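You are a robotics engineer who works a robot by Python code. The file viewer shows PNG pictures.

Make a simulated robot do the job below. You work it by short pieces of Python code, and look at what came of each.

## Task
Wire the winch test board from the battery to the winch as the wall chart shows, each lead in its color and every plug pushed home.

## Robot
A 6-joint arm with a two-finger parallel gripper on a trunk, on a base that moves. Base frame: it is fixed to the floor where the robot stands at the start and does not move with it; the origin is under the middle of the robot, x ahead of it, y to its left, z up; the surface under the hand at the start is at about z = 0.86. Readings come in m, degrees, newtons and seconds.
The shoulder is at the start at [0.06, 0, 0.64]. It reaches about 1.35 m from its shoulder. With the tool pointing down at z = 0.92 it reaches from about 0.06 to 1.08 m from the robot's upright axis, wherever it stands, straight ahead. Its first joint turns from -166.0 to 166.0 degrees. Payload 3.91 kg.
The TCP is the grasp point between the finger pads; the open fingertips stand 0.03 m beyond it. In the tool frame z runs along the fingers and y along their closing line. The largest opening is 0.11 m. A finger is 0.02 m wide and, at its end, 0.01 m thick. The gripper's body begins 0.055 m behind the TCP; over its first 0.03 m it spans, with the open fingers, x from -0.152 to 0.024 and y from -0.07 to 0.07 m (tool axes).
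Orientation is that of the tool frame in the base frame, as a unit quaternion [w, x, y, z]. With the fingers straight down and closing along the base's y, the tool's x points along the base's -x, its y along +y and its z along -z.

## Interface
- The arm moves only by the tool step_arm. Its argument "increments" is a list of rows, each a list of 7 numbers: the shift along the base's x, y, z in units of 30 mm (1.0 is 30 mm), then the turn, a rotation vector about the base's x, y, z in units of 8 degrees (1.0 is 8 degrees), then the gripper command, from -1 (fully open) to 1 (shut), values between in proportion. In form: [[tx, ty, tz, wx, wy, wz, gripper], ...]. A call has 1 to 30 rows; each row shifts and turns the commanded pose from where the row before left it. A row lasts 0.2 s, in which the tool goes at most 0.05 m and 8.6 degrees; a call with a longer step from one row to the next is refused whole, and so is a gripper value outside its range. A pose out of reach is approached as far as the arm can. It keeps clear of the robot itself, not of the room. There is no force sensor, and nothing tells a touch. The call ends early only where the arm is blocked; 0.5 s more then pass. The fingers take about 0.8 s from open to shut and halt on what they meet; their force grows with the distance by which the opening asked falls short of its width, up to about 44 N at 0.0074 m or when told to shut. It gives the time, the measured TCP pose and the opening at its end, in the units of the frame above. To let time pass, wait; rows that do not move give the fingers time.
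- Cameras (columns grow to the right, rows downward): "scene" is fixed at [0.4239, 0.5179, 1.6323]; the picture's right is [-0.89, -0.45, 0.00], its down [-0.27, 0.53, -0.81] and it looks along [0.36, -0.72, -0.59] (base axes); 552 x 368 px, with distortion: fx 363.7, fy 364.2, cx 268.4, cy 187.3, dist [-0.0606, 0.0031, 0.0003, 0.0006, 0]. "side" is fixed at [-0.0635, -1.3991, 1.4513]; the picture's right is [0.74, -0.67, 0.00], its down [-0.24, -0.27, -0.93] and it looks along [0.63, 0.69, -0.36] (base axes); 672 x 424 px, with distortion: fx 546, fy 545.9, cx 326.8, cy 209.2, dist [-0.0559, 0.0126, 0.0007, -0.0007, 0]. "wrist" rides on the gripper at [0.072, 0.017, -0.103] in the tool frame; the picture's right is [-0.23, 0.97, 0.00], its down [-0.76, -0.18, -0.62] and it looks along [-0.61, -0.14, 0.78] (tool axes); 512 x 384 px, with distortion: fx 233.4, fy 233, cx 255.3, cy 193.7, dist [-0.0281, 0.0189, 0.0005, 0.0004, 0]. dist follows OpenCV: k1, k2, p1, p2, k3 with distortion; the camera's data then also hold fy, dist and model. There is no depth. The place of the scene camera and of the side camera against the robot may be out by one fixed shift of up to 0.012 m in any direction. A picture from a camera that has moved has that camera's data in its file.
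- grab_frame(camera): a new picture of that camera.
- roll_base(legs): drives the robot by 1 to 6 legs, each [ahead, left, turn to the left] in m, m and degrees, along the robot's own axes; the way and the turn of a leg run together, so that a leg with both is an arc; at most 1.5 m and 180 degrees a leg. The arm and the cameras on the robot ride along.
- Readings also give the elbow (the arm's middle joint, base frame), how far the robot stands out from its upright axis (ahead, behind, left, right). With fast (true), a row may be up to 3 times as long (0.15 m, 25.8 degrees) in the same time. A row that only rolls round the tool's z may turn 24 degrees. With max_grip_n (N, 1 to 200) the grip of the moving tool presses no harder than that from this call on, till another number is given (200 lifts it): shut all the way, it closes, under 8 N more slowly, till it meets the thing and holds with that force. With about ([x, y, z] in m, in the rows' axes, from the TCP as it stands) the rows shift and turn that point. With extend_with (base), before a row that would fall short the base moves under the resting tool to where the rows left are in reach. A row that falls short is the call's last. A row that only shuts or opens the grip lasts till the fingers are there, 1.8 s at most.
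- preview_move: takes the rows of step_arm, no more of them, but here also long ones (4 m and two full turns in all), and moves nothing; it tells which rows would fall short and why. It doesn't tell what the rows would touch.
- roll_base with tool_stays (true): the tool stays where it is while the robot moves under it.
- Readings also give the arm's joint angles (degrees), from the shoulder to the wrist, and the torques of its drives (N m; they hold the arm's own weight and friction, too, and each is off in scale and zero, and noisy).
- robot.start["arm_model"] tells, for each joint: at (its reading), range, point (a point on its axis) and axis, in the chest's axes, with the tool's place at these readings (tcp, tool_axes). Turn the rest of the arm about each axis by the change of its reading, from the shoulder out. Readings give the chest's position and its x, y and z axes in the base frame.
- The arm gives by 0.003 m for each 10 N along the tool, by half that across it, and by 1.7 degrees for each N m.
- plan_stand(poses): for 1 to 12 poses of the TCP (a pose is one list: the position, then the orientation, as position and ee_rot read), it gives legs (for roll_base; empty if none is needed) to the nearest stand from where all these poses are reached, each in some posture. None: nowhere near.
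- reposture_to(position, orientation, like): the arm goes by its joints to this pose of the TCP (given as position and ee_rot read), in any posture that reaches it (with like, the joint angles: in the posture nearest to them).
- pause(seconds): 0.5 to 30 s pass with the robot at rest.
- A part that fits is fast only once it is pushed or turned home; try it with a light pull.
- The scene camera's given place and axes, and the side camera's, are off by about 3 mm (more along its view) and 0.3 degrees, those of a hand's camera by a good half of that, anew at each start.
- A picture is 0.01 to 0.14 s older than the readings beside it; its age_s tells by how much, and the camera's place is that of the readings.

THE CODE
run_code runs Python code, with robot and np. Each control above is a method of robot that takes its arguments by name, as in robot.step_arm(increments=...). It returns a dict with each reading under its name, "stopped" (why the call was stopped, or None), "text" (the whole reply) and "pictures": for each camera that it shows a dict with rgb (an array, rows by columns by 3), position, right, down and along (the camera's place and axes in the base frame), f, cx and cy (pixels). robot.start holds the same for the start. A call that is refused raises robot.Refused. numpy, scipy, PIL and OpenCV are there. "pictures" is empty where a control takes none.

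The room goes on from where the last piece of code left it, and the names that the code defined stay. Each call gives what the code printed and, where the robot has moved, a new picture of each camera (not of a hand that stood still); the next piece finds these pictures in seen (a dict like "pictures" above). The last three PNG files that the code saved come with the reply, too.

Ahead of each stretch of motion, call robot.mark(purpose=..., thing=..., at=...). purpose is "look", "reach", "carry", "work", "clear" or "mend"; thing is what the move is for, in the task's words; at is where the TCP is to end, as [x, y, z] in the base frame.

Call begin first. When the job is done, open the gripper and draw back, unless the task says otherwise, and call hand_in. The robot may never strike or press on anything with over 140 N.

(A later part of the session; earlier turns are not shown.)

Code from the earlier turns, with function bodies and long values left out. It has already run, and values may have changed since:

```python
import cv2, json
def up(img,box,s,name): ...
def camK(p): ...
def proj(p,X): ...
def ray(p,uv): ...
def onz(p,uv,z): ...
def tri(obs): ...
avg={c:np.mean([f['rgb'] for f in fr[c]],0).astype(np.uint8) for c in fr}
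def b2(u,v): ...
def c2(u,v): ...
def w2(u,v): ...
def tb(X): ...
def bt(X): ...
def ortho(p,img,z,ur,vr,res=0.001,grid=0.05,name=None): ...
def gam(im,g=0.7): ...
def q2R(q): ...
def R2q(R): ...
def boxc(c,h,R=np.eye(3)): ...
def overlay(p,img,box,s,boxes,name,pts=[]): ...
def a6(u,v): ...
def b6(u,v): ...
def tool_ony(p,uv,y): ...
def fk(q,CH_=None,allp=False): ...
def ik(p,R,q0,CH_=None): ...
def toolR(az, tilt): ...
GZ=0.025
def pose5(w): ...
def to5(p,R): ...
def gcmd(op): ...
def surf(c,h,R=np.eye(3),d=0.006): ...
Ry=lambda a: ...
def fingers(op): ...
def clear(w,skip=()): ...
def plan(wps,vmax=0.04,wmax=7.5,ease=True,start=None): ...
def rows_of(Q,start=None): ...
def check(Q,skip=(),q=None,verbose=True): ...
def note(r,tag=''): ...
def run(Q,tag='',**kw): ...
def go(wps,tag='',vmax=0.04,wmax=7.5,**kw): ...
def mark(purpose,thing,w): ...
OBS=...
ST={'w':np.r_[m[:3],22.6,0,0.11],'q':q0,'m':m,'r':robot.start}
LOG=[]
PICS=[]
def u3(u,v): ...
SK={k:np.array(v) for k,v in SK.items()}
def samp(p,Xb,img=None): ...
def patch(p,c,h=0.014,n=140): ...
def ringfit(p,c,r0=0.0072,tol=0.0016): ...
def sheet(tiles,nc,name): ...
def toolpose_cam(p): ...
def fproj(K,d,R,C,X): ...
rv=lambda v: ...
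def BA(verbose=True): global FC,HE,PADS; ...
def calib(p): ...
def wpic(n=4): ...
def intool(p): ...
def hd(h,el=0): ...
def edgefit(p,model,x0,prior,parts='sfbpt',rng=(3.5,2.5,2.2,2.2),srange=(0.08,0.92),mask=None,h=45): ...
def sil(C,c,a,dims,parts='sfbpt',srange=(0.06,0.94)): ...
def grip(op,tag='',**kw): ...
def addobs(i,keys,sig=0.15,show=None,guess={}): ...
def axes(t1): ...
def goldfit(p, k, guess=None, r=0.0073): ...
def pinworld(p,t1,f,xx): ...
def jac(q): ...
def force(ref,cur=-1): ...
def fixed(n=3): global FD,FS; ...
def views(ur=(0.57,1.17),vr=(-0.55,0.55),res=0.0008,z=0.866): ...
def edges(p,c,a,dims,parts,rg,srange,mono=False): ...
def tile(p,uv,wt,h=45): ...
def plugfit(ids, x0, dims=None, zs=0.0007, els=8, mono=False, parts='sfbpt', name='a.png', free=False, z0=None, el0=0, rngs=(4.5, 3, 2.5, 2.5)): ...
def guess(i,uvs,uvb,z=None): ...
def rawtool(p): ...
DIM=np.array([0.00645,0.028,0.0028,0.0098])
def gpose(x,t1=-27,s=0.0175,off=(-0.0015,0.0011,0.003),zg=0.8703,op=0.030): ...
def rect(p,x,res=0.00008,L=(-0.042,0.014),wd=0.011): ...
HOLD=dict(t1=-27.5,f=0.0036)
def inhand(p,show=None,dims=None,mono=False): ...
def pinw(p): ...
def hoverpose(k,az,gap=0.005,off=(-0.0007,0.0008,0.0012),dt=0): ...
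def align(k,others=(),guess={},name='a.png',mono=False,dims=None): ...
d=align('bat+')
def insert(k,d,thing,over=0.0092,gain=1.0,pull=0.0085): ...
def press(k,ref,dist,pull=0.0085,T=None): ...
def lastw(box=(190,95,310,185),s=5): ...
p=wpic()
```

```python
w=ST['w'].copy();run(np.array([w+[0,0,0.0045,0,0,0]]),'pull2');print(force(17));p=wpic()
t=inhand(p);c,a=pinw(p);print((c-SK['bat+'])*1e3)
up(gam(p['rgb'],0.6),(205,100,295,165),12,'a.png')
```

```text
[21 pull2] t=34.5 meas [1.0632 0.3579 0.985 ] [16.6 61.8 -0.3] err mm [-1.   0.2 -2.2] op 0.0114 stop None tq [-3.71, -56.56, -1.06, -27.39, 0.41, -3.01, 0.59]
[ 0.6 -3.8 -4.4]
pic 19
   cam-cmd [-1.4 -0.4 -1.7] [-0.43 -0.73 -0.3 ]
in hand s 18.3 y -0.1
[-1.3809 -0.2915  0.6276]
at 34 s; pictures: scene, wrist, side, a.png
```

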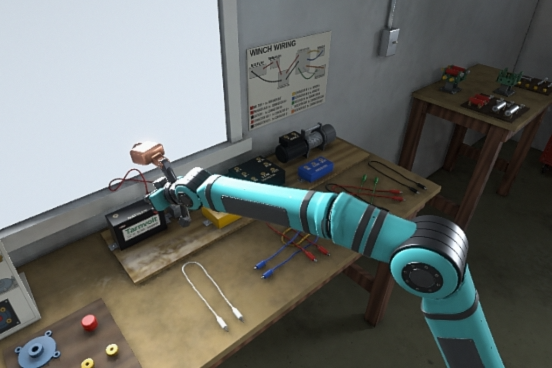

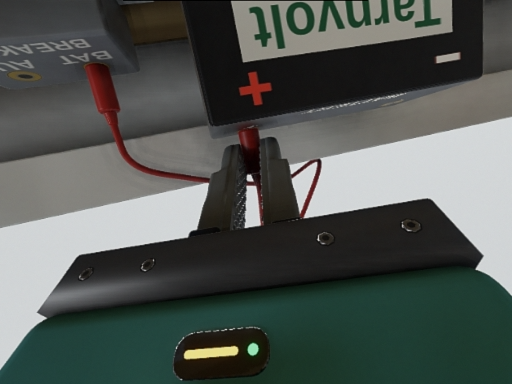

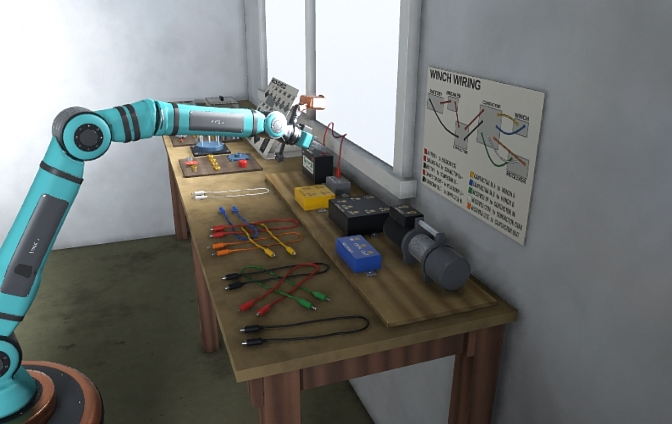

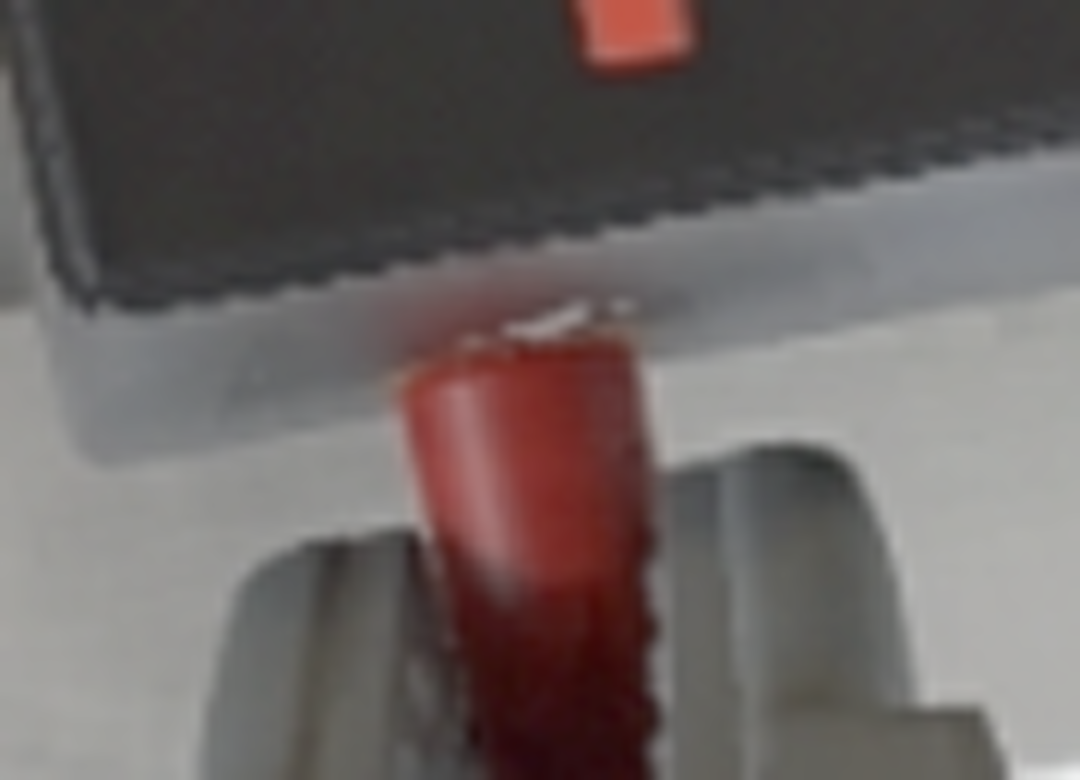

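```python
o1=ortho(PICS[0],gam(PICS[0]['rgb']),0.864,(0.62,0.88),(-0.42,0.15),0.0004,grid=0,name='a.png')
o2=ortho(FS,gam(avg['scene']),0.864,(0.62,0.88),(-0.15,0.15),0.0004,grid=0)
o3=ortho(FD,gam(avg['side']),0.864,(0.62,0.88),(-0.15,0.15),0.0004,grid=0)
o4=ortho(PICS[4],gam(PICS[4]['rgb']),0.864,(0.62,0.88),(-0.15,0.15),0.0004,grid=0)
o5=ortho(PICS[5],gam(PICS[5]['rgb']),0.864,(0.62,0.88),(-0.15,0.15),0.0004,grid=0)
sheet([o2,o3,o4,o5],2,'b.png')
```

```text
at 34 s; pictures: a.png, b.png
```

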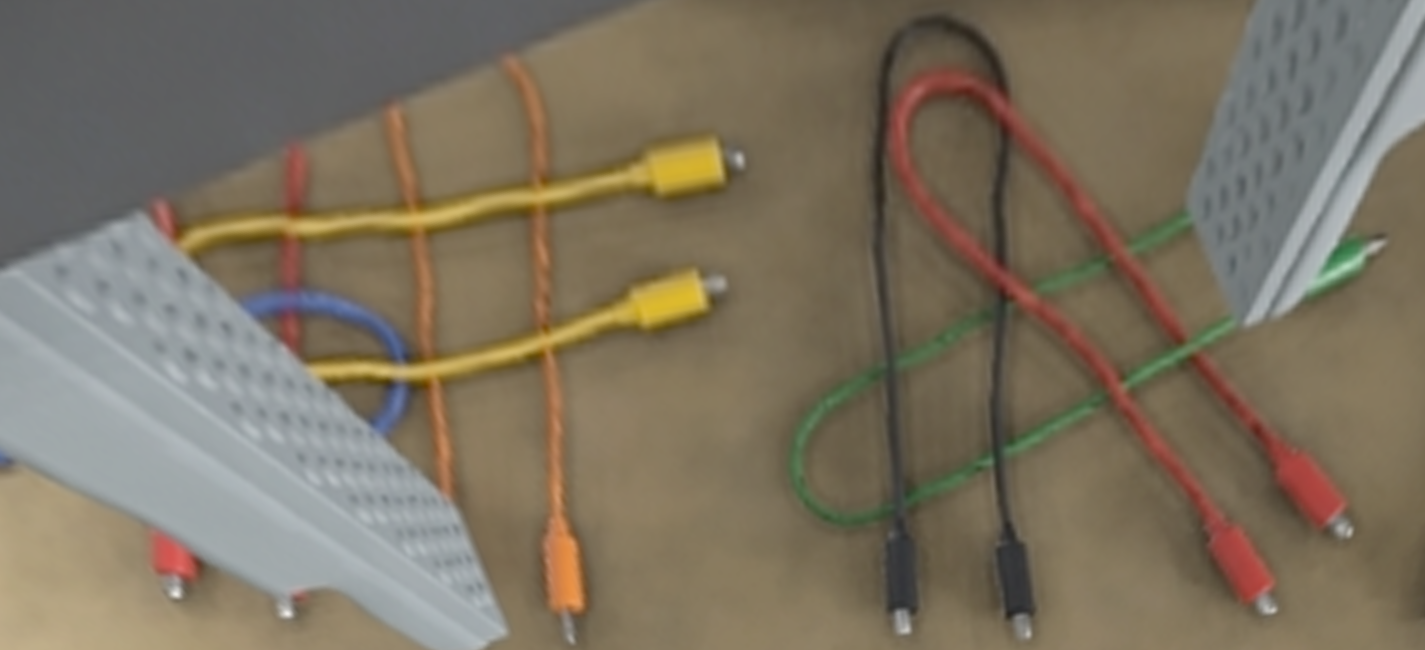

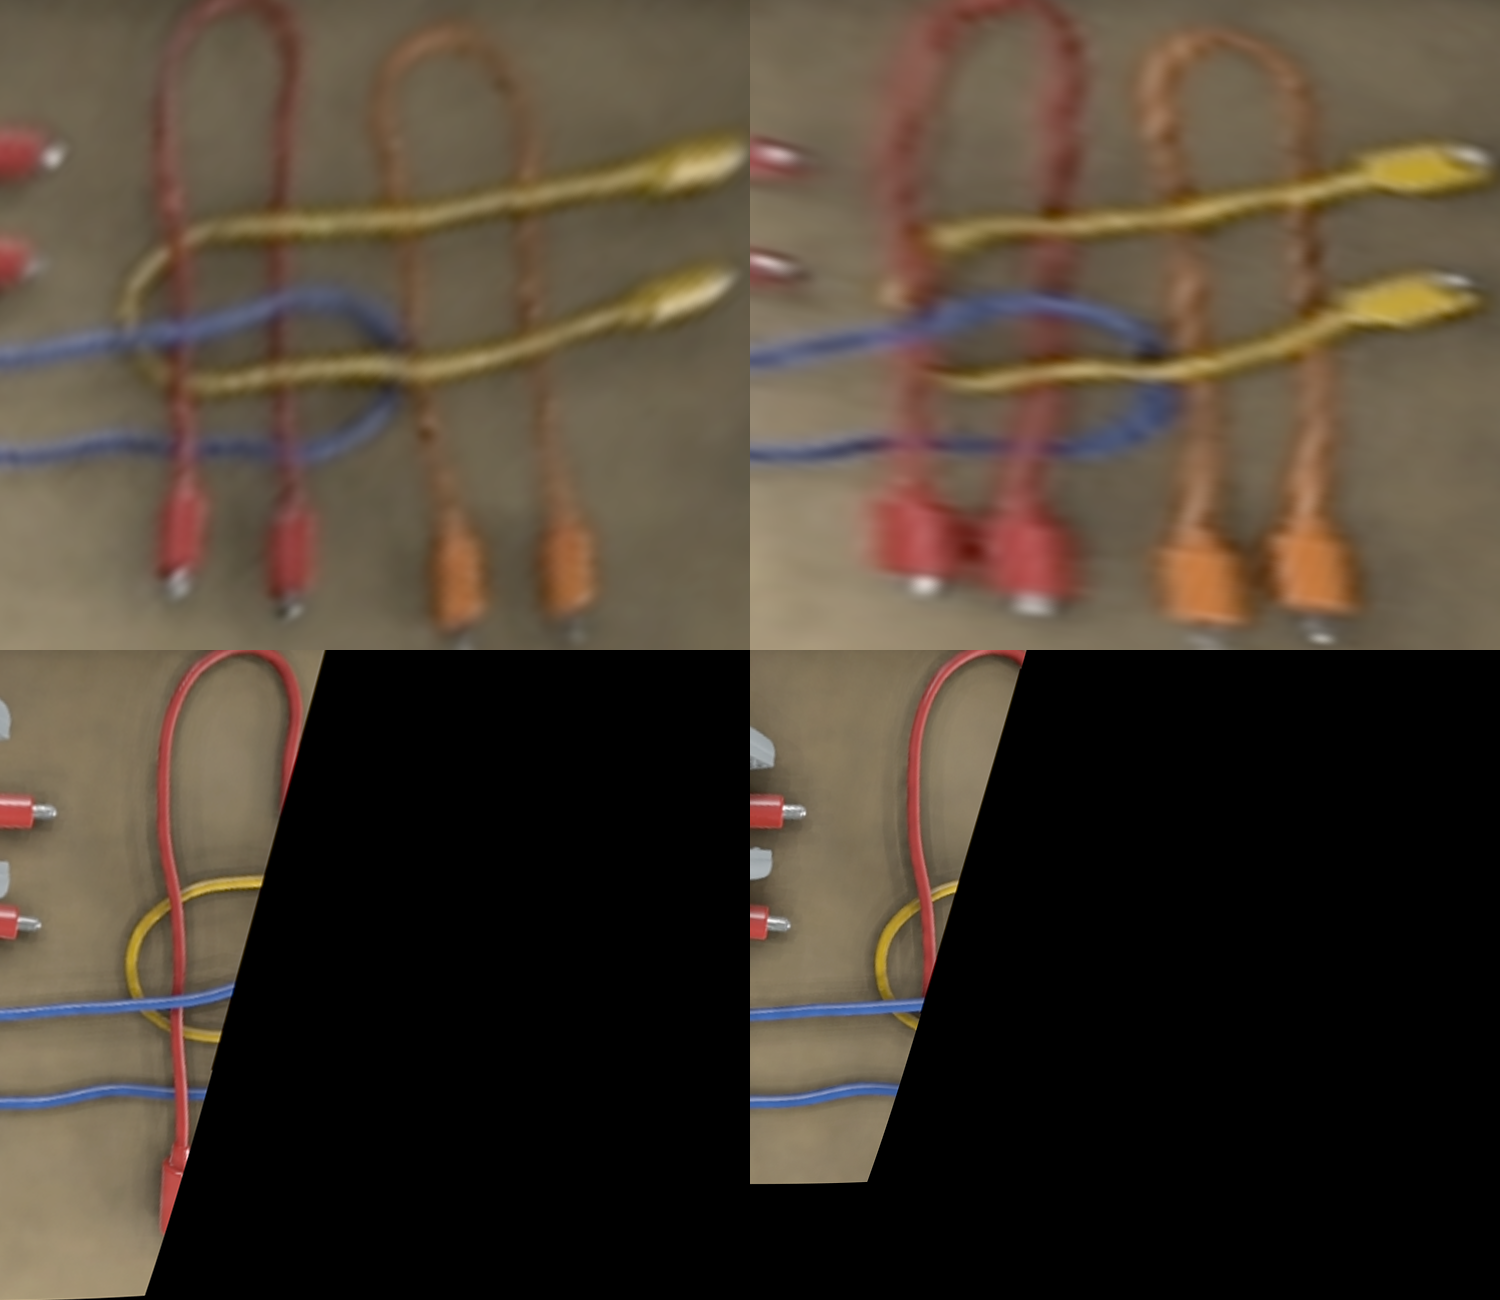

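```python
def addplug(k): OBS['p'+k]=(list(SK[k]-[0.0065,0.0065,0]),list(SK[k]+[0.0065,0.0065,0.037]))
def leave(k,thing,wps,nxt,at,op=0.026,back=0.045,upz=0.024,dz=-0.003,dry=False,vmax=0.045):
    w=ST['w'].copy();w1=w+[0,0,dz,0,0,0];w1[5]=op;addplug(k)
    wb=w1+np.r_[-back*hd(w[3])+[0,0,upz],0,-2,0]
    Q=plan([wb]+list(wps),start=w1,vmax=vmax);check(Q)
    if dry: return
    mark('clear',thing,wb);run(np.array([w1]),'open')
    mark('reach',nxt,at);run(Q,'view')
view=[0.665,-0.338,0.935,30,-8,0.030]
leave('bat+','red plug in battery +',[[0.9,0.24,1.05,15,42,0.028],[0.74,-0.12,1.01,22,10,0.03],view],'second red lead, first plug',[0.657,-0.343,0.87,30,-27,0.03])
p=wpic();fixed()
up(gam(p['rgb']),(130,20,400,230),4,'a.png');up(gam(FS['rgb']),(90,130,270,290),5,'b.png')
```

```text
21 rows; clearance [((0.008, 0), ('fing', 'pbat+')), ((0.0159, 0), ('fing', 'batt')), ((0.0569, 0), ('fing', 'sill')), ((0.065, 0), ('fing', 'pBAT')), ((0.0687, 20), ('fing', 'table'))] 
  q end [ 51.  13.   0.  87.  -7.  85. -57.] max dq [3. 3. 0. 3. 3. 7. 4.]
[22 open] t=35.2 meas [1.0627 0.3589 0.9845] [16.4 62.1 -0. ] err mm [-1.5  1.1  0.4] op 0.0264 stop None tq [0.86, -51.87, -1.12, -24.26, 0.24, -1.44, 0.43]
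[23 view] t=40.0 meas [ 0.6654 -0.3396  0.936 ] [30.1 -8.   0.1] err mm [ 0.4 -1.6  1. ] op 0.03 stop None tq [1.55, -36.16, -0.68, -23.07, 0.24, -0.1, 0.44]
pic 20
   cam-cmd [ 0.  -1.9  1.8] [ 0.07 -0.06 -0.02]
at 40 s; pictures: scene, wrist, side, a.png, b.png
```

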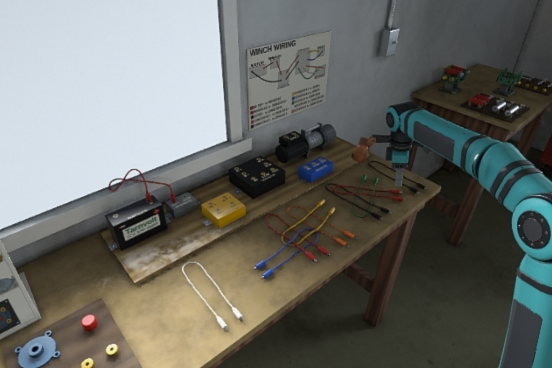

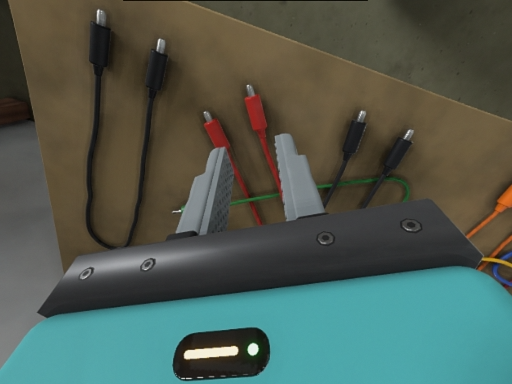

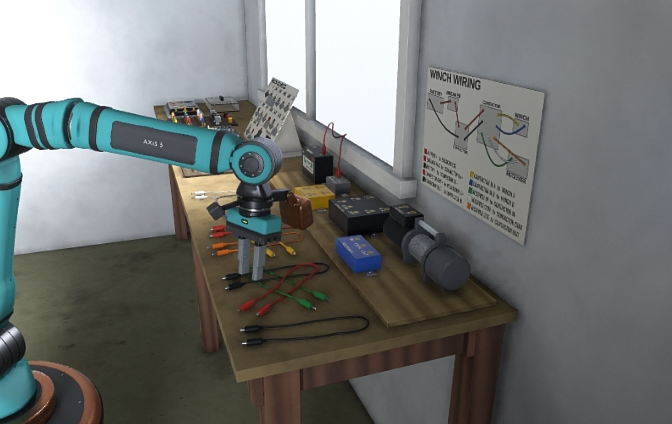

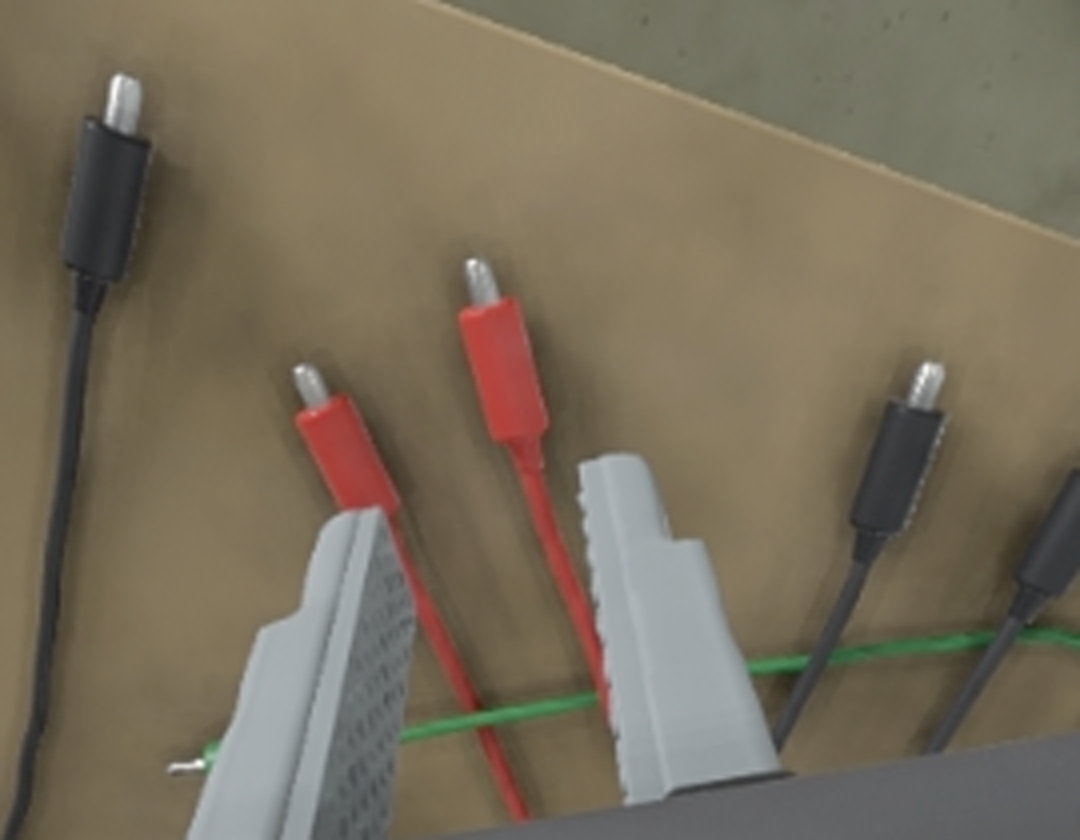

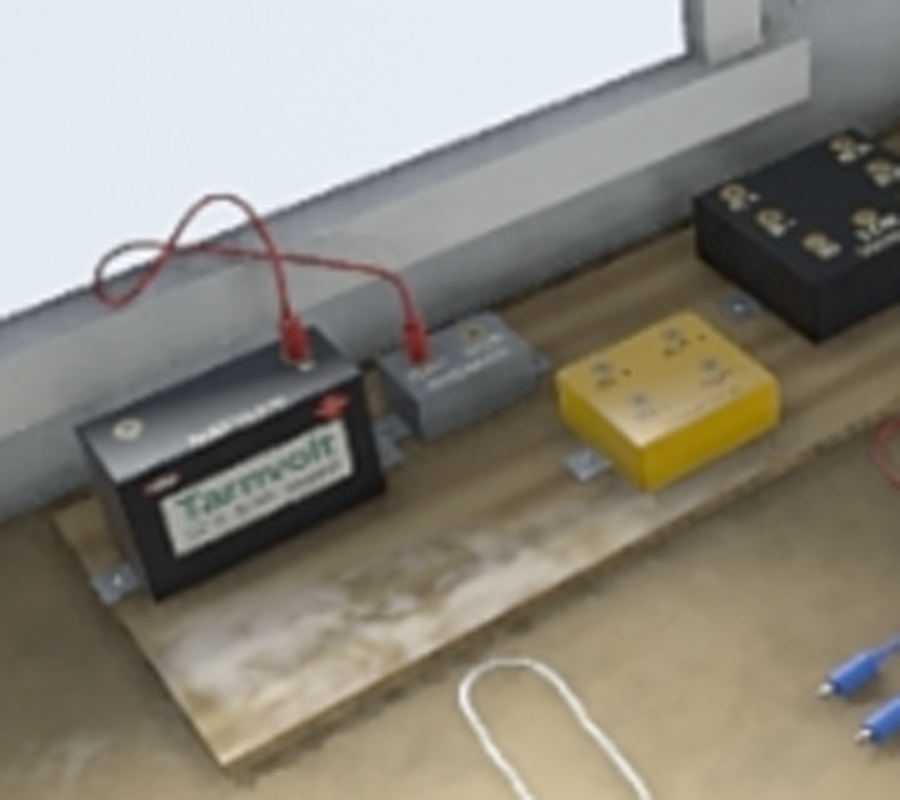

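```python
def curoff(p=None):
    p=PICS[-1] if p is None else p;return p['c'][:3]-LOG[p['log']]['w'][:3]
def down(x,t1=-27,s=0.018,zg=0.8703,op=0.030,offadd=(0,0,0),via=0.02):
    w=gpose(x,t1,s,curoff()+offadd,zg,op);w[3]=ST['w'][3]+(w[3]-ST['w'][3]+180)%360-180;print('grasp cmd',w)
    Q=plan([w+[0,0,via,0,min(4,(ST['w'][4]-t1)*0.2),0],w],vmax=0.025,wmax=7);check(Q);run(Q,'at');return wpic()
def hold(p,x,d=None):
    # plug pose x (bench) as seen in picture p -> place in the hand
    K,dd,R,C=camK(p);_,_,Rt,Ct=camK(intool(p));M=Rt.T@R
    c=M@(bt(x[:3]+(0 if d is None else d))-C)+Ct;a=M@bt(hd(x[3],x[4]));t1=-np.degrees(np.arctan2(a[2],a[0]));aa,fw=axes(t1);c=c-[0,0,GZ]
    HOLD.clear();HOLD.update(t1=float(t1),f=float(c@fw),s=float(c@aa),y=0.);print('hold t1 %.1f f %.1f s %.1f y %.1f yaw %.1f'%(t1,c@fw*1e3,c@aa*1e3,c[1]*1e3,np.degrees(a[1])))
x,_=plugfit([20],guess(20,(130+488/4,20+305/4),(130+520/4,20+435/4)),els=0.3,name=None)
p=down(x)
x,dd=plugfit([20,21],x,els=0.3);hold(p,x,dd[1])
sheet([rect(PICS[20],x+np.r_[dd[0],0,0]),rect(PICS[21],x+np.r_[dd[1],0,0])],2,'b.png')
```

```text
plug [ 0.6409 -0.3515  0.8656] head -148.0 el -0.0 sd [0.5 0.5 0.8 0.3 0.3] dims [ 6.23 27.65  2.74  9.74] d [ 0.  -0.  -0.2] res 0.08
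grasp cmd [  0.6562  -0.34     0.8685  31.9842 -27.       0.03  ]
5 rows; clearance [((-0.0005, 4), ('fing', 'table')), ((0.0197, 4), ('brk', 'table')), ((0.0689, 4), ('body', 'table')), ((0.0733, 4), ('brk', 'board')), ((0.0792, 3), ('brk', 'recv'))] 
  q end [ 47.  17.   0.  90. -22.  89. -52.] max dq [1. 1. 0. 1. 4. 1. 2.]
[24 at] t=41.9 meas [ 0.656  -0.3395  0.8703] [ 32.1 -26.8  -0.2] err mm [-0.1  0.5  1.8] op 0.03 stop None tq [-0.07, -41.01, -1.01, -21.81, 0.06, 0.33, 0.4]
pic 21
   cam-cmd [-0.1  1.   1.9] [ 0.03  0.24 -0.08]
plug [ 0.641  -0.351   0.8656] head -147.9 el -0.0 sd [0.4 0.6 0.8 0.2 0.3] dims [ 6.25 27.71  2.71  9.61] d [-0.  -0.5 -0.4  0.   0.5  0.1] res 0.08
hold t1 -26.8 f 4.7 s 18.8 y -1.8 yaw -0.1
at 42 s; pictures: scene, wrist, side, a.png, b.png
```

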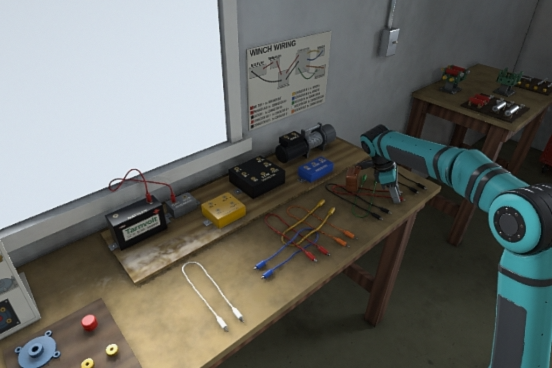

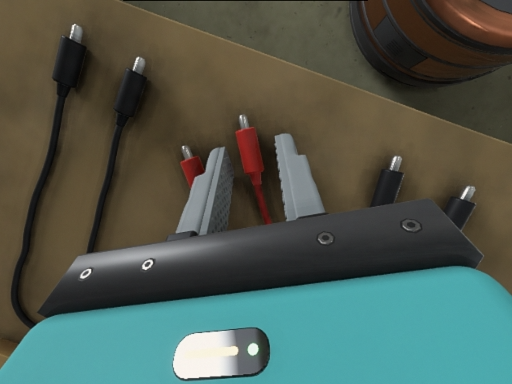

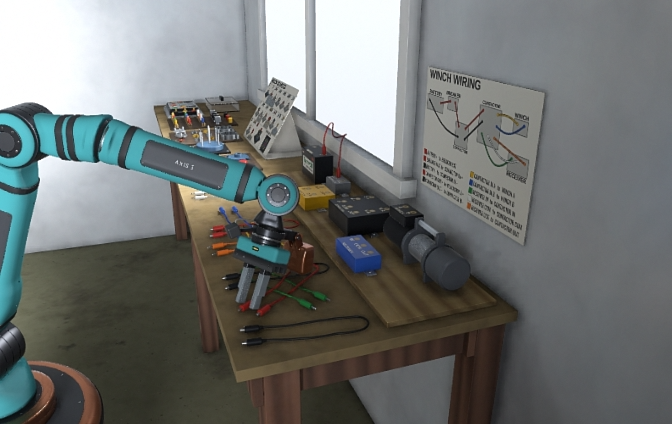

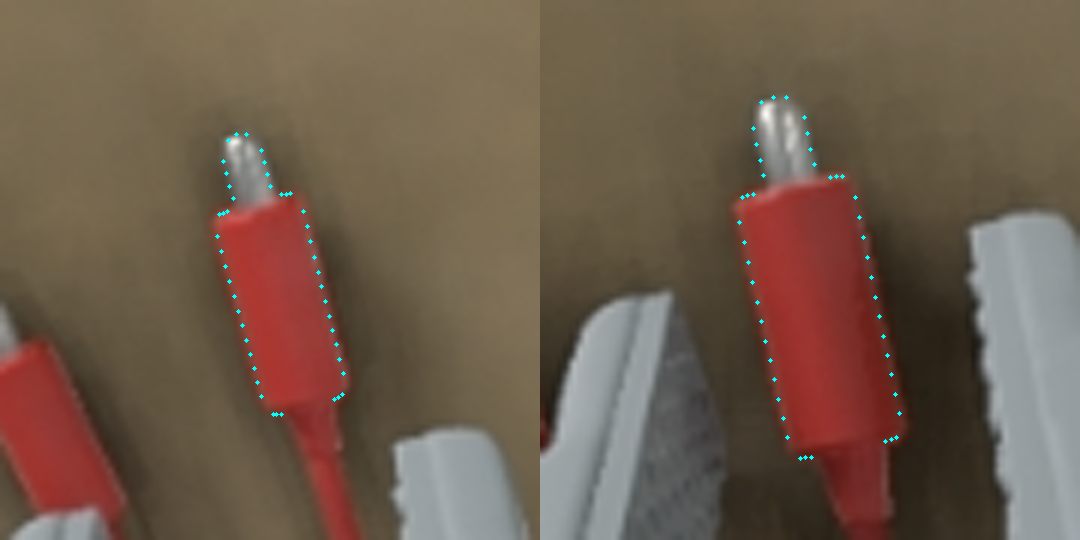

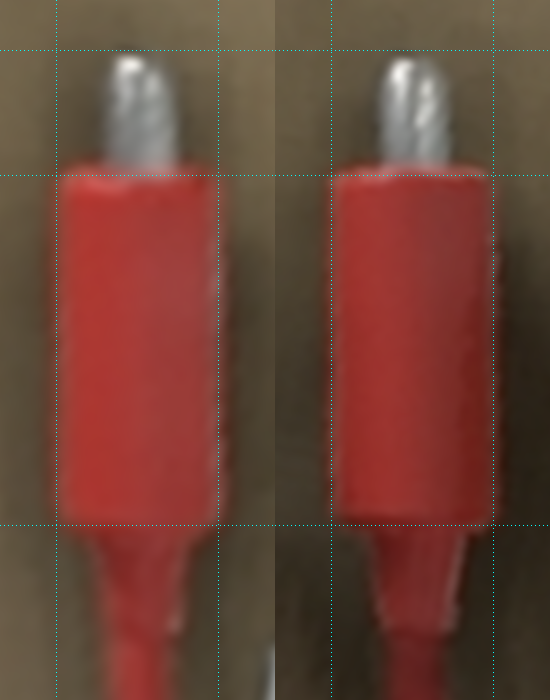

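```python
grip(0,'close')
mid=[1.025,0.014,1.005,3,42,0]
Q1=plan([[0.67,-0.325,0.93,30,-18,0],[0.76,-0.17,1.0,20,8,0],[0.91,-0.03,1.02,9,30,0],mid],vmax=0.035);qs=check(Q1)
hov=hoverpose('B+',2);check(plan([hov,hov-[0,0,0.015,0,0,0]],start=mid),q=qs[-1])
mark('carry','red lead plug to contactor B+',hov-[0,0,0.015,0,0,0])
run(Q1,'midB+');p=wpic();fixed()
up(gam(p['rgb']),(100,0,420,230),4,'a.png');ortho(FD,gam(FD['rgb'],.75),0.866,(0.57,1.17),(-0.55,0.25),0.0007,name='b.png')
```

```text
[25 close] t=42.7 meas [ 0.6552 -0.3383  0.8702] [ 32.1 -27.3  -0.2] err mm [-0.9  1.7  1.6] op 0.0112 stop None tq [1.29, -39.75, -1.4, -22.49, 0.03, 0.3, 0.4]
19 rows; clearance [((0.0147, 0), ('fing', 'table')), ((0.0396, 0), ('brk', 'table')), ((0.0676, 18), ('fing', 'cont')), ((0.0698, 18), ('brk', 'frame')), ((0.0802, 0), ('brk', 'recv'))] 
  q end [24. 22.  0. 72.  4. 44. -6.] max dq [2. 2. 0. 2. 5. 4. 3.]
5 rows; clearance [((0.0059, 4), ('fing', 'cont')), ((0.0234, 3), ('fing', 'sill')), ((0.0318, 4), ('body', 'cont')), ((0.0324, 4), ('neck', 'cont')), ((0.0394, 3), ('cam', 'cont'))] 
  q end [ 23.  25.   0.  82.  14.  10. -15.] max dq [ 0.  1.  0.  3.  5. 10.  4.]
[26 midB+] t=47.2 meas [1.0233 0.0146 1.0081] [ 3.  41.7 -0. ] err mm [-1.7  0.6  3.1] op 0.0113 stop None tq [1.34, -46.45, -0.73, -24.16, 0.56, -1.23, 0.45]
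pic 22
   cam-cmd [-1.5  0.3  3.7] [-0.02 -0.21 -0.11]
at 48 s; pictures: scene, wrist, side, a.png, b.png
```

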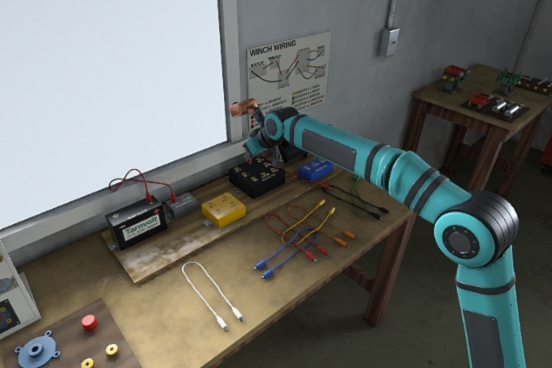

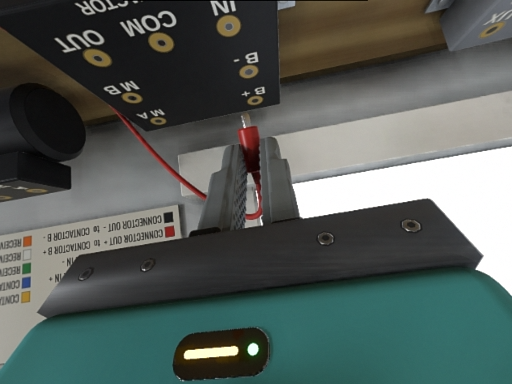

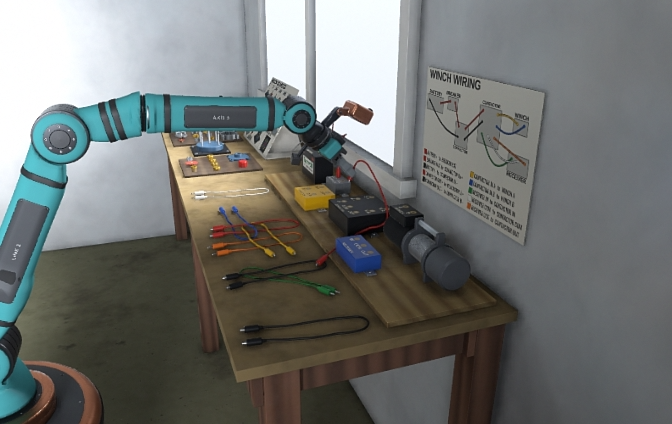

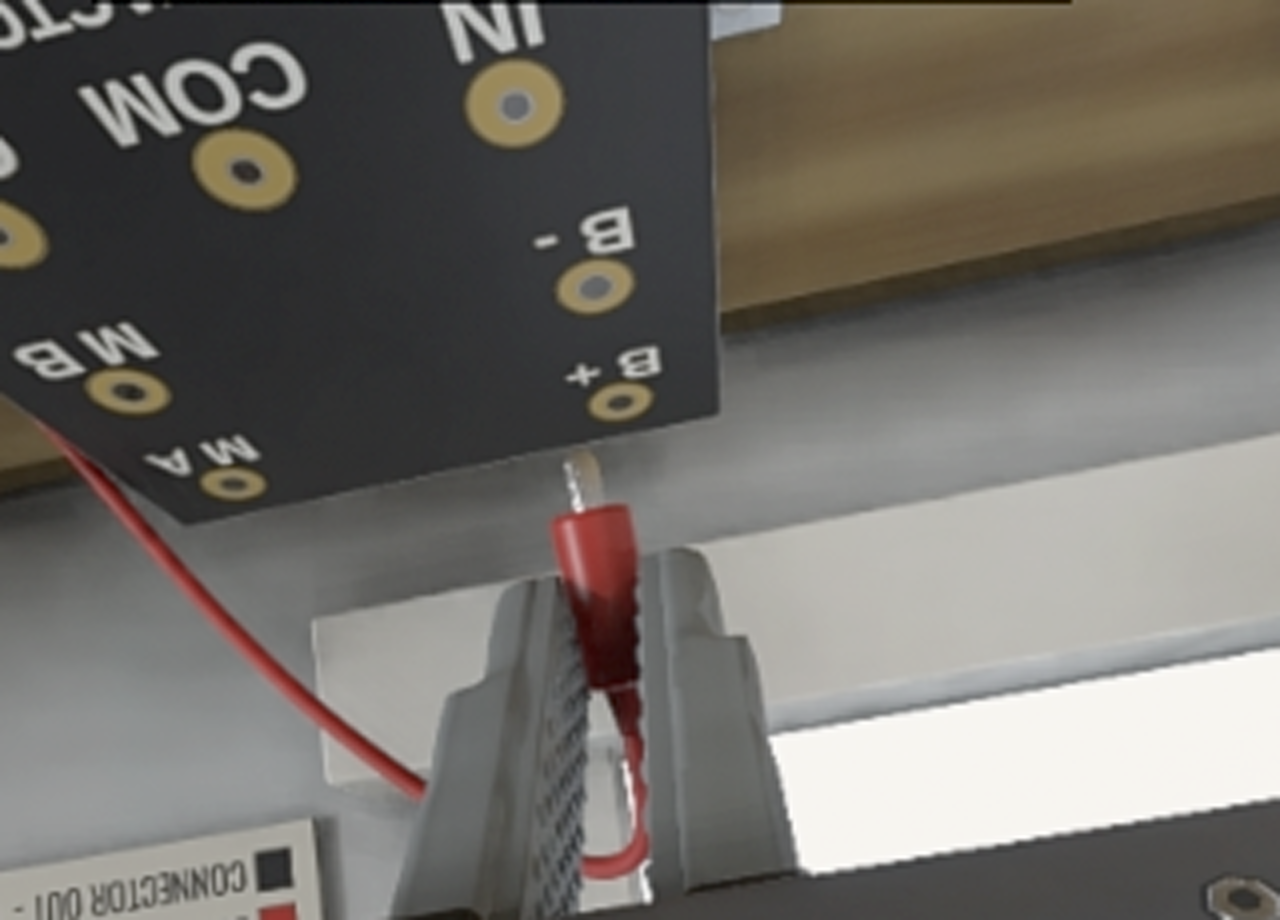

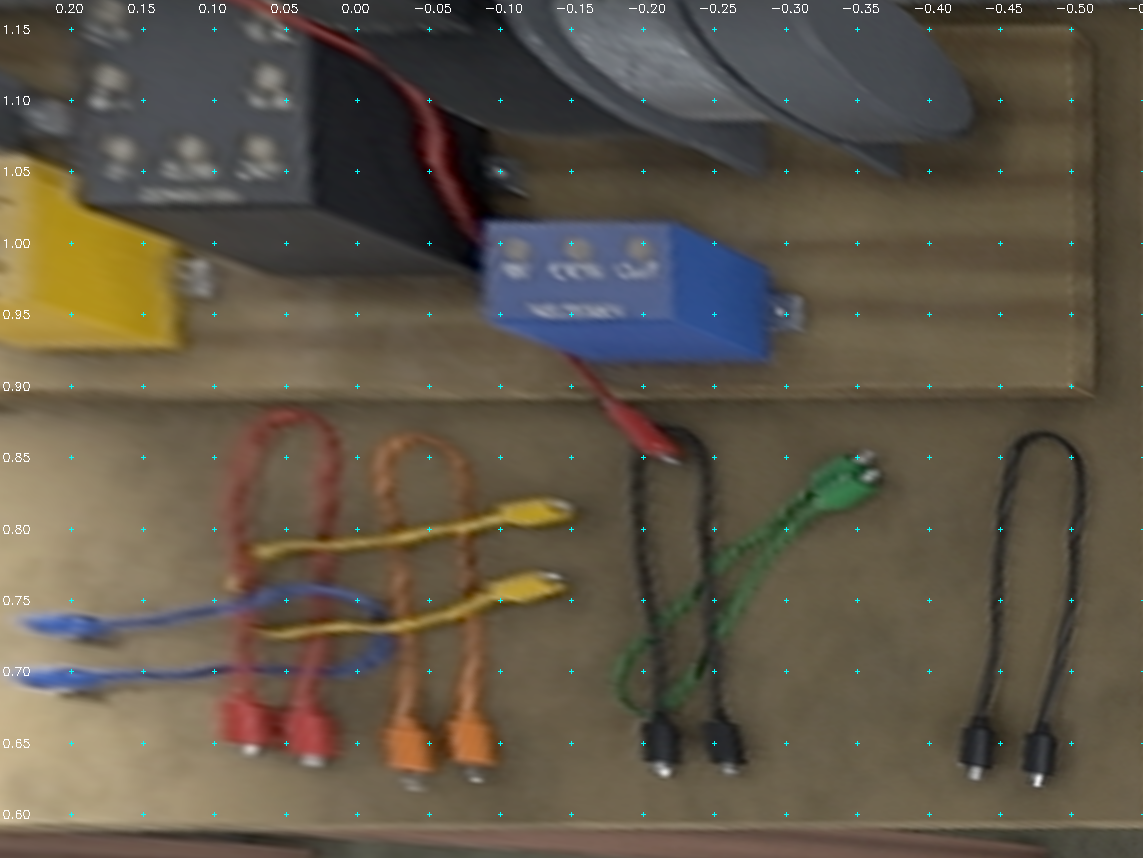

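```python
addobs(22,['B+','B-','cIN','cCOM','cOUT','MA','MB','AUX'],show='b.png');BA(False);print(SK['B+'],SK['B-'],HE)
inhand(PICS[22])
hov=hoverpose('B+',2,off=(-0.001,0.0007,0.002));print(hov)
Q=plan([hov+[-0.012,-0.001,0.022,0,-5,0],hov],vmax=0.025,wmax=6);check(Q)
run(Q,'hovB+');p=wpic()
d=align('B+',['B-'])
```

```text
22 B+ d mm [ 1.9 -0.1  0. ] r 7.54 e 0.07
22 B- d mm [ 1.7 -0.1  0. ] r 7.53 e 0.04
22 cIN d mm [ 1.4 -0.2  0. ] r 7.43 e 0.04
22 cCOM d mm [ 1.3 -0.6  0. ] r 7.52 e 0.05
22 cOUT d mm [ 1.2 -1.   0. ] r 7.53 e 0.05
22 MA d mm [ 1.8 -1.   0. ] r 7.46 e 0.05
22 MB d mm [ 1.5 -1.   0. ] r 7.53 e 0.05
22 AUX d mm [2.  1.6 0. ] r 7.21 e 0.14
[1.091  0.0196 0.9269] [1.0489 0.0197 0.9269] [ 0.5435  1.6133 -0.1017 -0.4221  0.0119  0.0647]
in hand s 19.4 y -0.2
[ 1.0873  0.019   0.9591  2.     63.2053  0.    ]
6 rows; clearance [((0.021, 5), ('fing', 'cont')), ((0.0231, 5), ('fing', 'sill')), ((0.0389, 5), ('cam', 'cont')), ((0.0431, 5), ('fing', 'frame')), ((0.0621, 3), ('brk', 'frame'))] 
  q end [ 23.  24.   0.  81.  12.  12. -13.] max dq [0. 1. 0. 2. 3. 7. 3.]
[27 hovB+] t=49.6 meas [1.086  0.0198 0.9606] [ 1.8 63.2 -0. ] err mm [-1.3  0.8  1.5] op 0.0113 stop None tq [-0.09, -48.32, -0.47, -23.93, 0.25, -1.27, 0.51]
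pic 23
   cam-cmd [-1.9  0.2  1.9] [-0.21 -0.07 -0.02]
in hand s 19.3 y -0.3
B+ [244.2 103.5] [ 1.3 -0.5]
B- [233.3  88. ] [ 1.9 -0.7]
socket [1.0911 0.0198 0.9268] tip-socket mm [-1.  -1.5  5.1] axis [-0.001 -0.001 -1.   ]
at 50 s; pictures: scene, wrist, side, b.png, a.png
```

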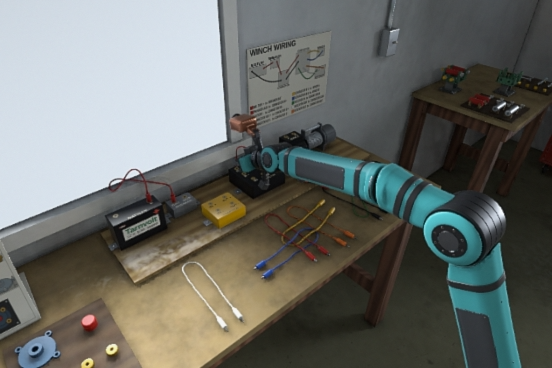

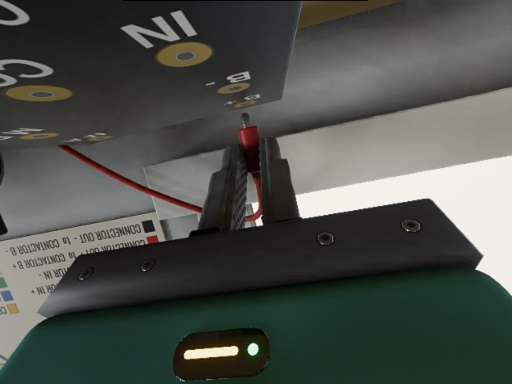

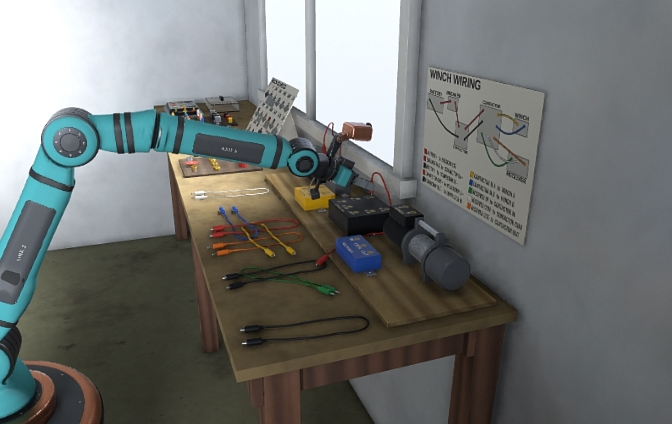

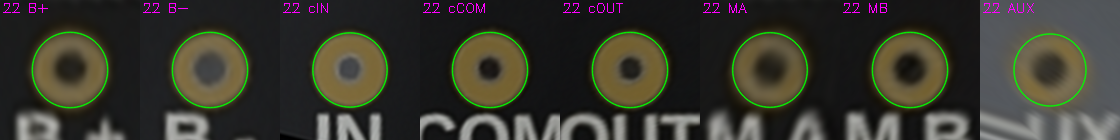

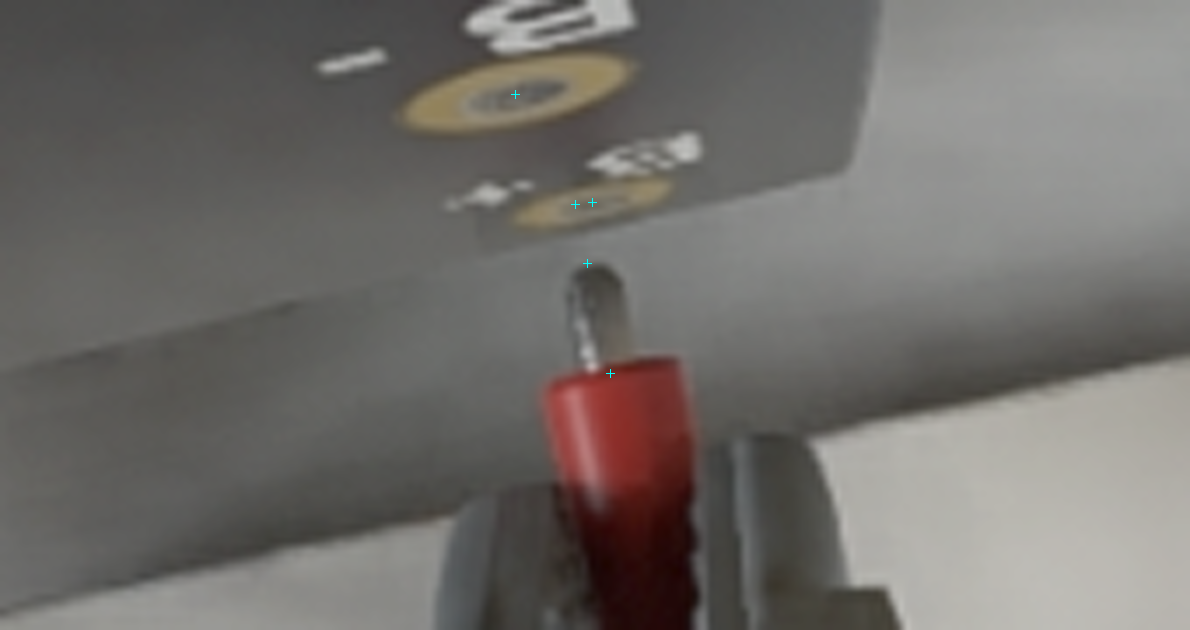

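```python
def insert(k,corr,gap,thing,over=0.0085,Fmax=7.0):
    ref=len(LOG)-1;w=ST['w'].copy();e0=curoff()[2];T=[]
    w1=w+[corr[0],corr[1],-max(gap-0.0025,0),0,0,0];w2=w1.copy();w2[2]=w[2]-gap-0.001;w3=w2-[0,0,0.004,0,0,0]
    mark('work',thing,w3-[0,0,DIM[3]-0.005,0,0,0])
    run(np.array([w1,w2,w3]),'enter '+k);F=force(ref);dz=ST['m'][2]-ST['w'][2]-e0;print('   F',F,'dz %.1f'%(dz*1e3));T.append(lastw())
    if F[2]>Fmax or np.hypot(F[0],F[1])>7:
        sheet(T,1,'a.png');print('   NOT ENTERING FREELY');return False
    return press(k,ref,DIM[3]-0.005+over,e0,T)
def press(k,ref,dist,e0,T=None):
    T=[] if T is None else T;w3=ST['w'].copy()
    run(np.array([w3-[0,0,dist*f,0,0,0] for f in(0.35,0.7,1.0)]),'press '+k);F=force(ref);print('   F',F);z1=ST['m'][2];w4=ST['w'].copy()
    gp=z1-SK[k][2]-HOLD['s'];print('   shoulder gap by pose %.1f mm'%(gp*1e3))
    if gp>0.002:
        T.append(lastw());sheet(T,len(T),'a.png');print('   NOT HOME');return False
    pull=z1-w4[2]-e0+0.0028
    run(np.array([w4+[0,0,pull*f,0,0,0] for f in(0.55,1.0)]),'pull '+k);print('   F',force(ref),'rose %.1f mm'%((ST['m'][2]-z1)*1e3));T.append(lastw((210,100,290,160),7.5))
    sheet(T,len(T),'a.png');return True
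insert('B+',(0.0004,0.0011),d[2],'red plug into contactor B+')
fixed();ortho(FD,gam(FD['rgb'],.75),0.866,(0.7,1.1),(-0.4,0.1),0.0005,name='b.png')
```

```text
[28 enter B+] t=50.6 meas [1.0859 0.0193 0.9526] [ 1.8 63.4 -0.1] err mm [-1.8 -0.8  3.6] op 0.0113 stop None tq [-0.31, -42.59, -1.23, -19.32, 0.31, -0.36, 0.54]
   F [ 0.  -0.2  5.7] dz 1.7
[29 press B+] t=51.5 meas [1.0868 0.0214 0.9475] [ 1.8 64.1 -0. ] err mm [-1.   1.3 11.8] op 0.0113 stop None tq [-3.8, -29.01, -1.65, -10.32, 0.08, 2.85, 0.75]
   F [-0.2 -3.6 18.7]
   shoulder gap by pose 1.4 mm
[30 pull B+] t=52.1 meas [1.0873 0.0194 0.9451] [ 1.7 62.7 -0.1] err mm [-0.5 -0.7 -3.3] op 0.0113 stop None tq [-1.16, -52.97, -0.4, -26.78, 0.38, -2.71, 0.63]
   F [-0.7 -1.  -4.6] rose -2.4 mm
at 52 s; pictures: scene, wrist, side, a.png, b.png
```

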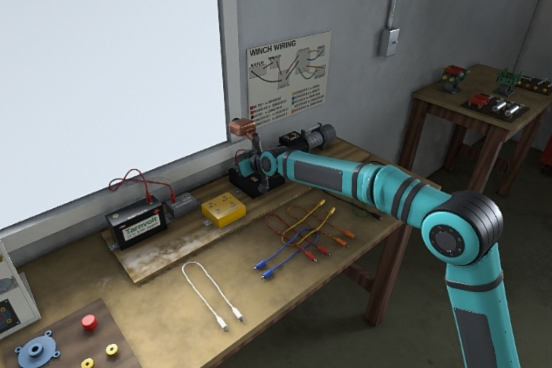

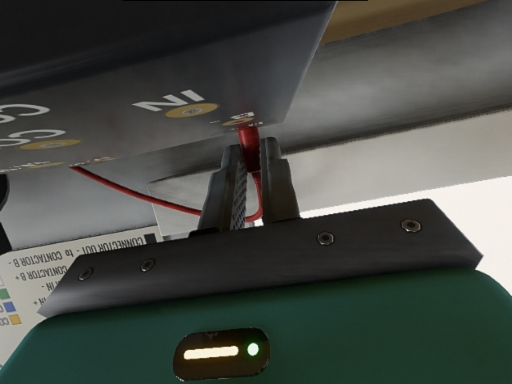

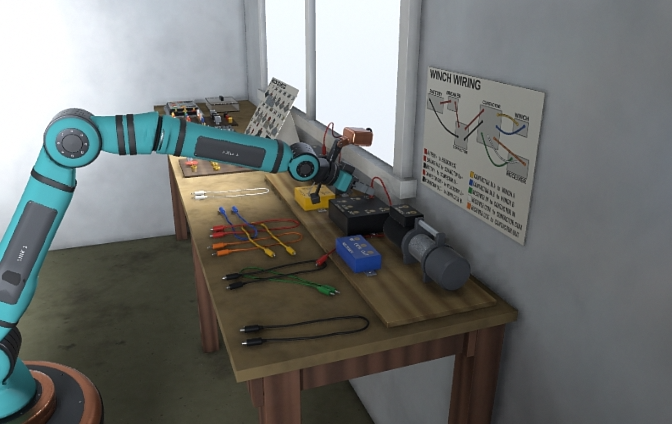

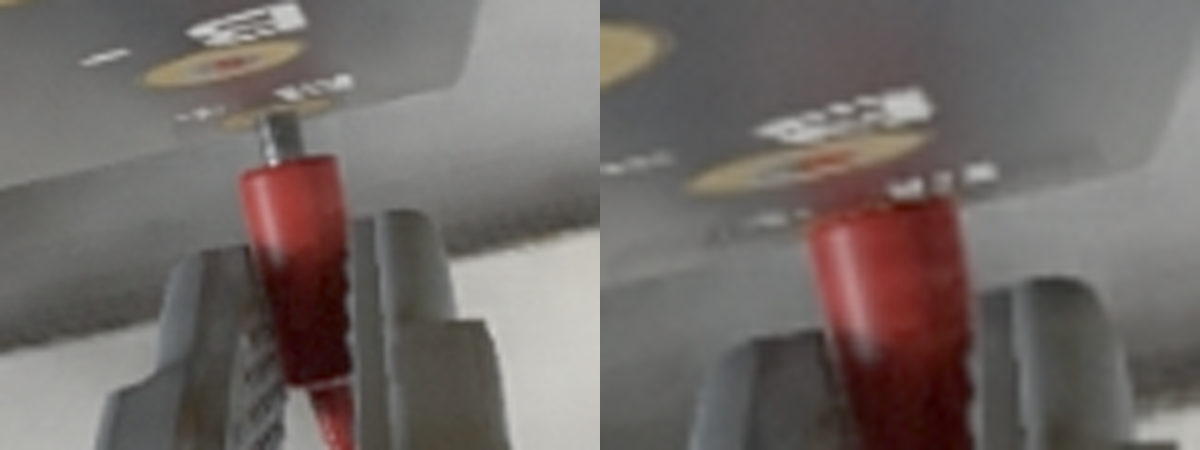

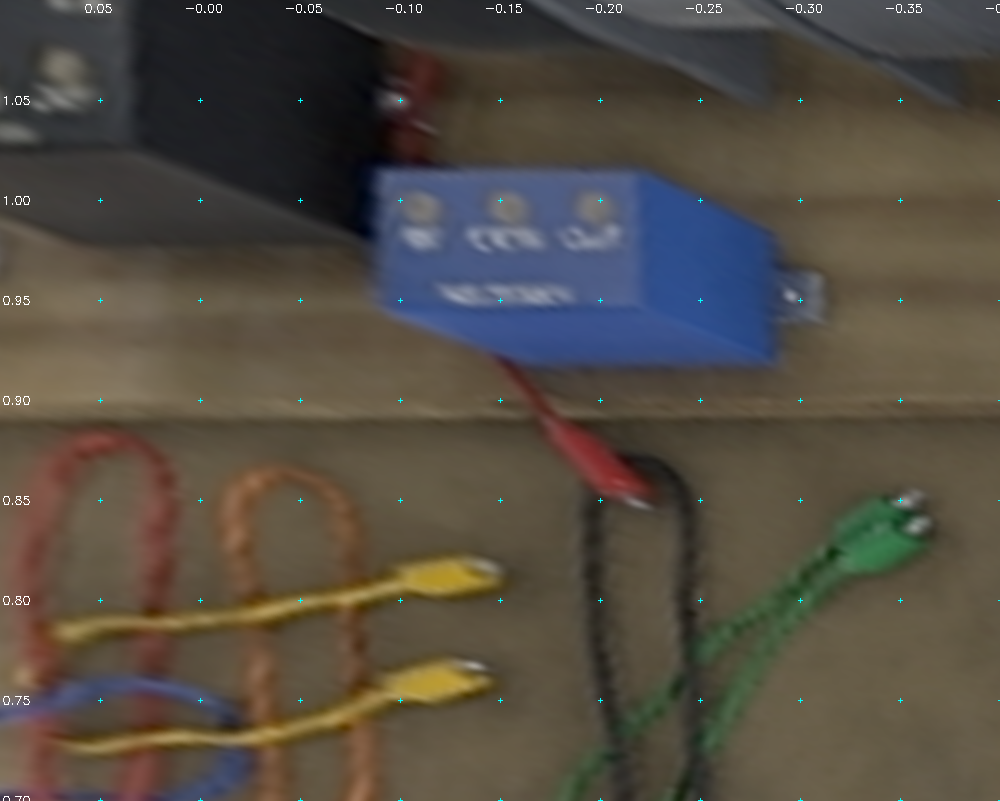

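```python
view=[0.885,-0.115,0.975,24,3,0.030]
leave('B+','red plug in contactor B+',[[0.97,-0.02,1.01,8,38,0.028],view],'second red lead, second plug',[0.87,-0.195,0.875,35,-12,0.03],dz=-0.004)
p=wpic();fixed()
up(gam(p['rgb']),(30,20,300,230),5,'a.png');ortho(FS,gam(FS['rgb'],.75),0.866,(0.7,1.15),(-0.4,0.1),0.0005,name='b.png')
```

```text
11 rows; clearance [((0.0081, 0), ('fing', 'pB+')), ((0.0157, 0), ('fing', 'cont')), ((0.0403, 0), ('fing', 'sill')), ((0.0421, 0), ('body', 'cont')), ((0.074, 10), ('fing', 'recv'))] 
  q end [ 32.  24.   0.  66.   2.  87. -34.] max dq [ 1.  3.  0.  3.  2. 11.  4.]
[31 open] t=52.8 meas [1.0876 0.021  0.9467] [ 1.6 63.   0. ] err mm [-0.2  0.9  2.3] op 0.0264 stop None tq [0.85, -49.4, -1.11, -23.6, 0.51, -1.39, 0.48]
[32 view] t=55.7 meas [ 0.8833 -0.113   0.9766] [23.9  3.1 -0.1] err mm [-1.7  2.   1.6] op 0.0293 stop None tq [1.64, -47.82, -1.27, -23.4, 0.49, -0.16, 0.4]
pic 24
   cam-cmd [-1.2  1.8  2. ] [-0.15  0.1  -0.21]
at 56 s; pictures: scene, wrist, side, a.png, b.png
```

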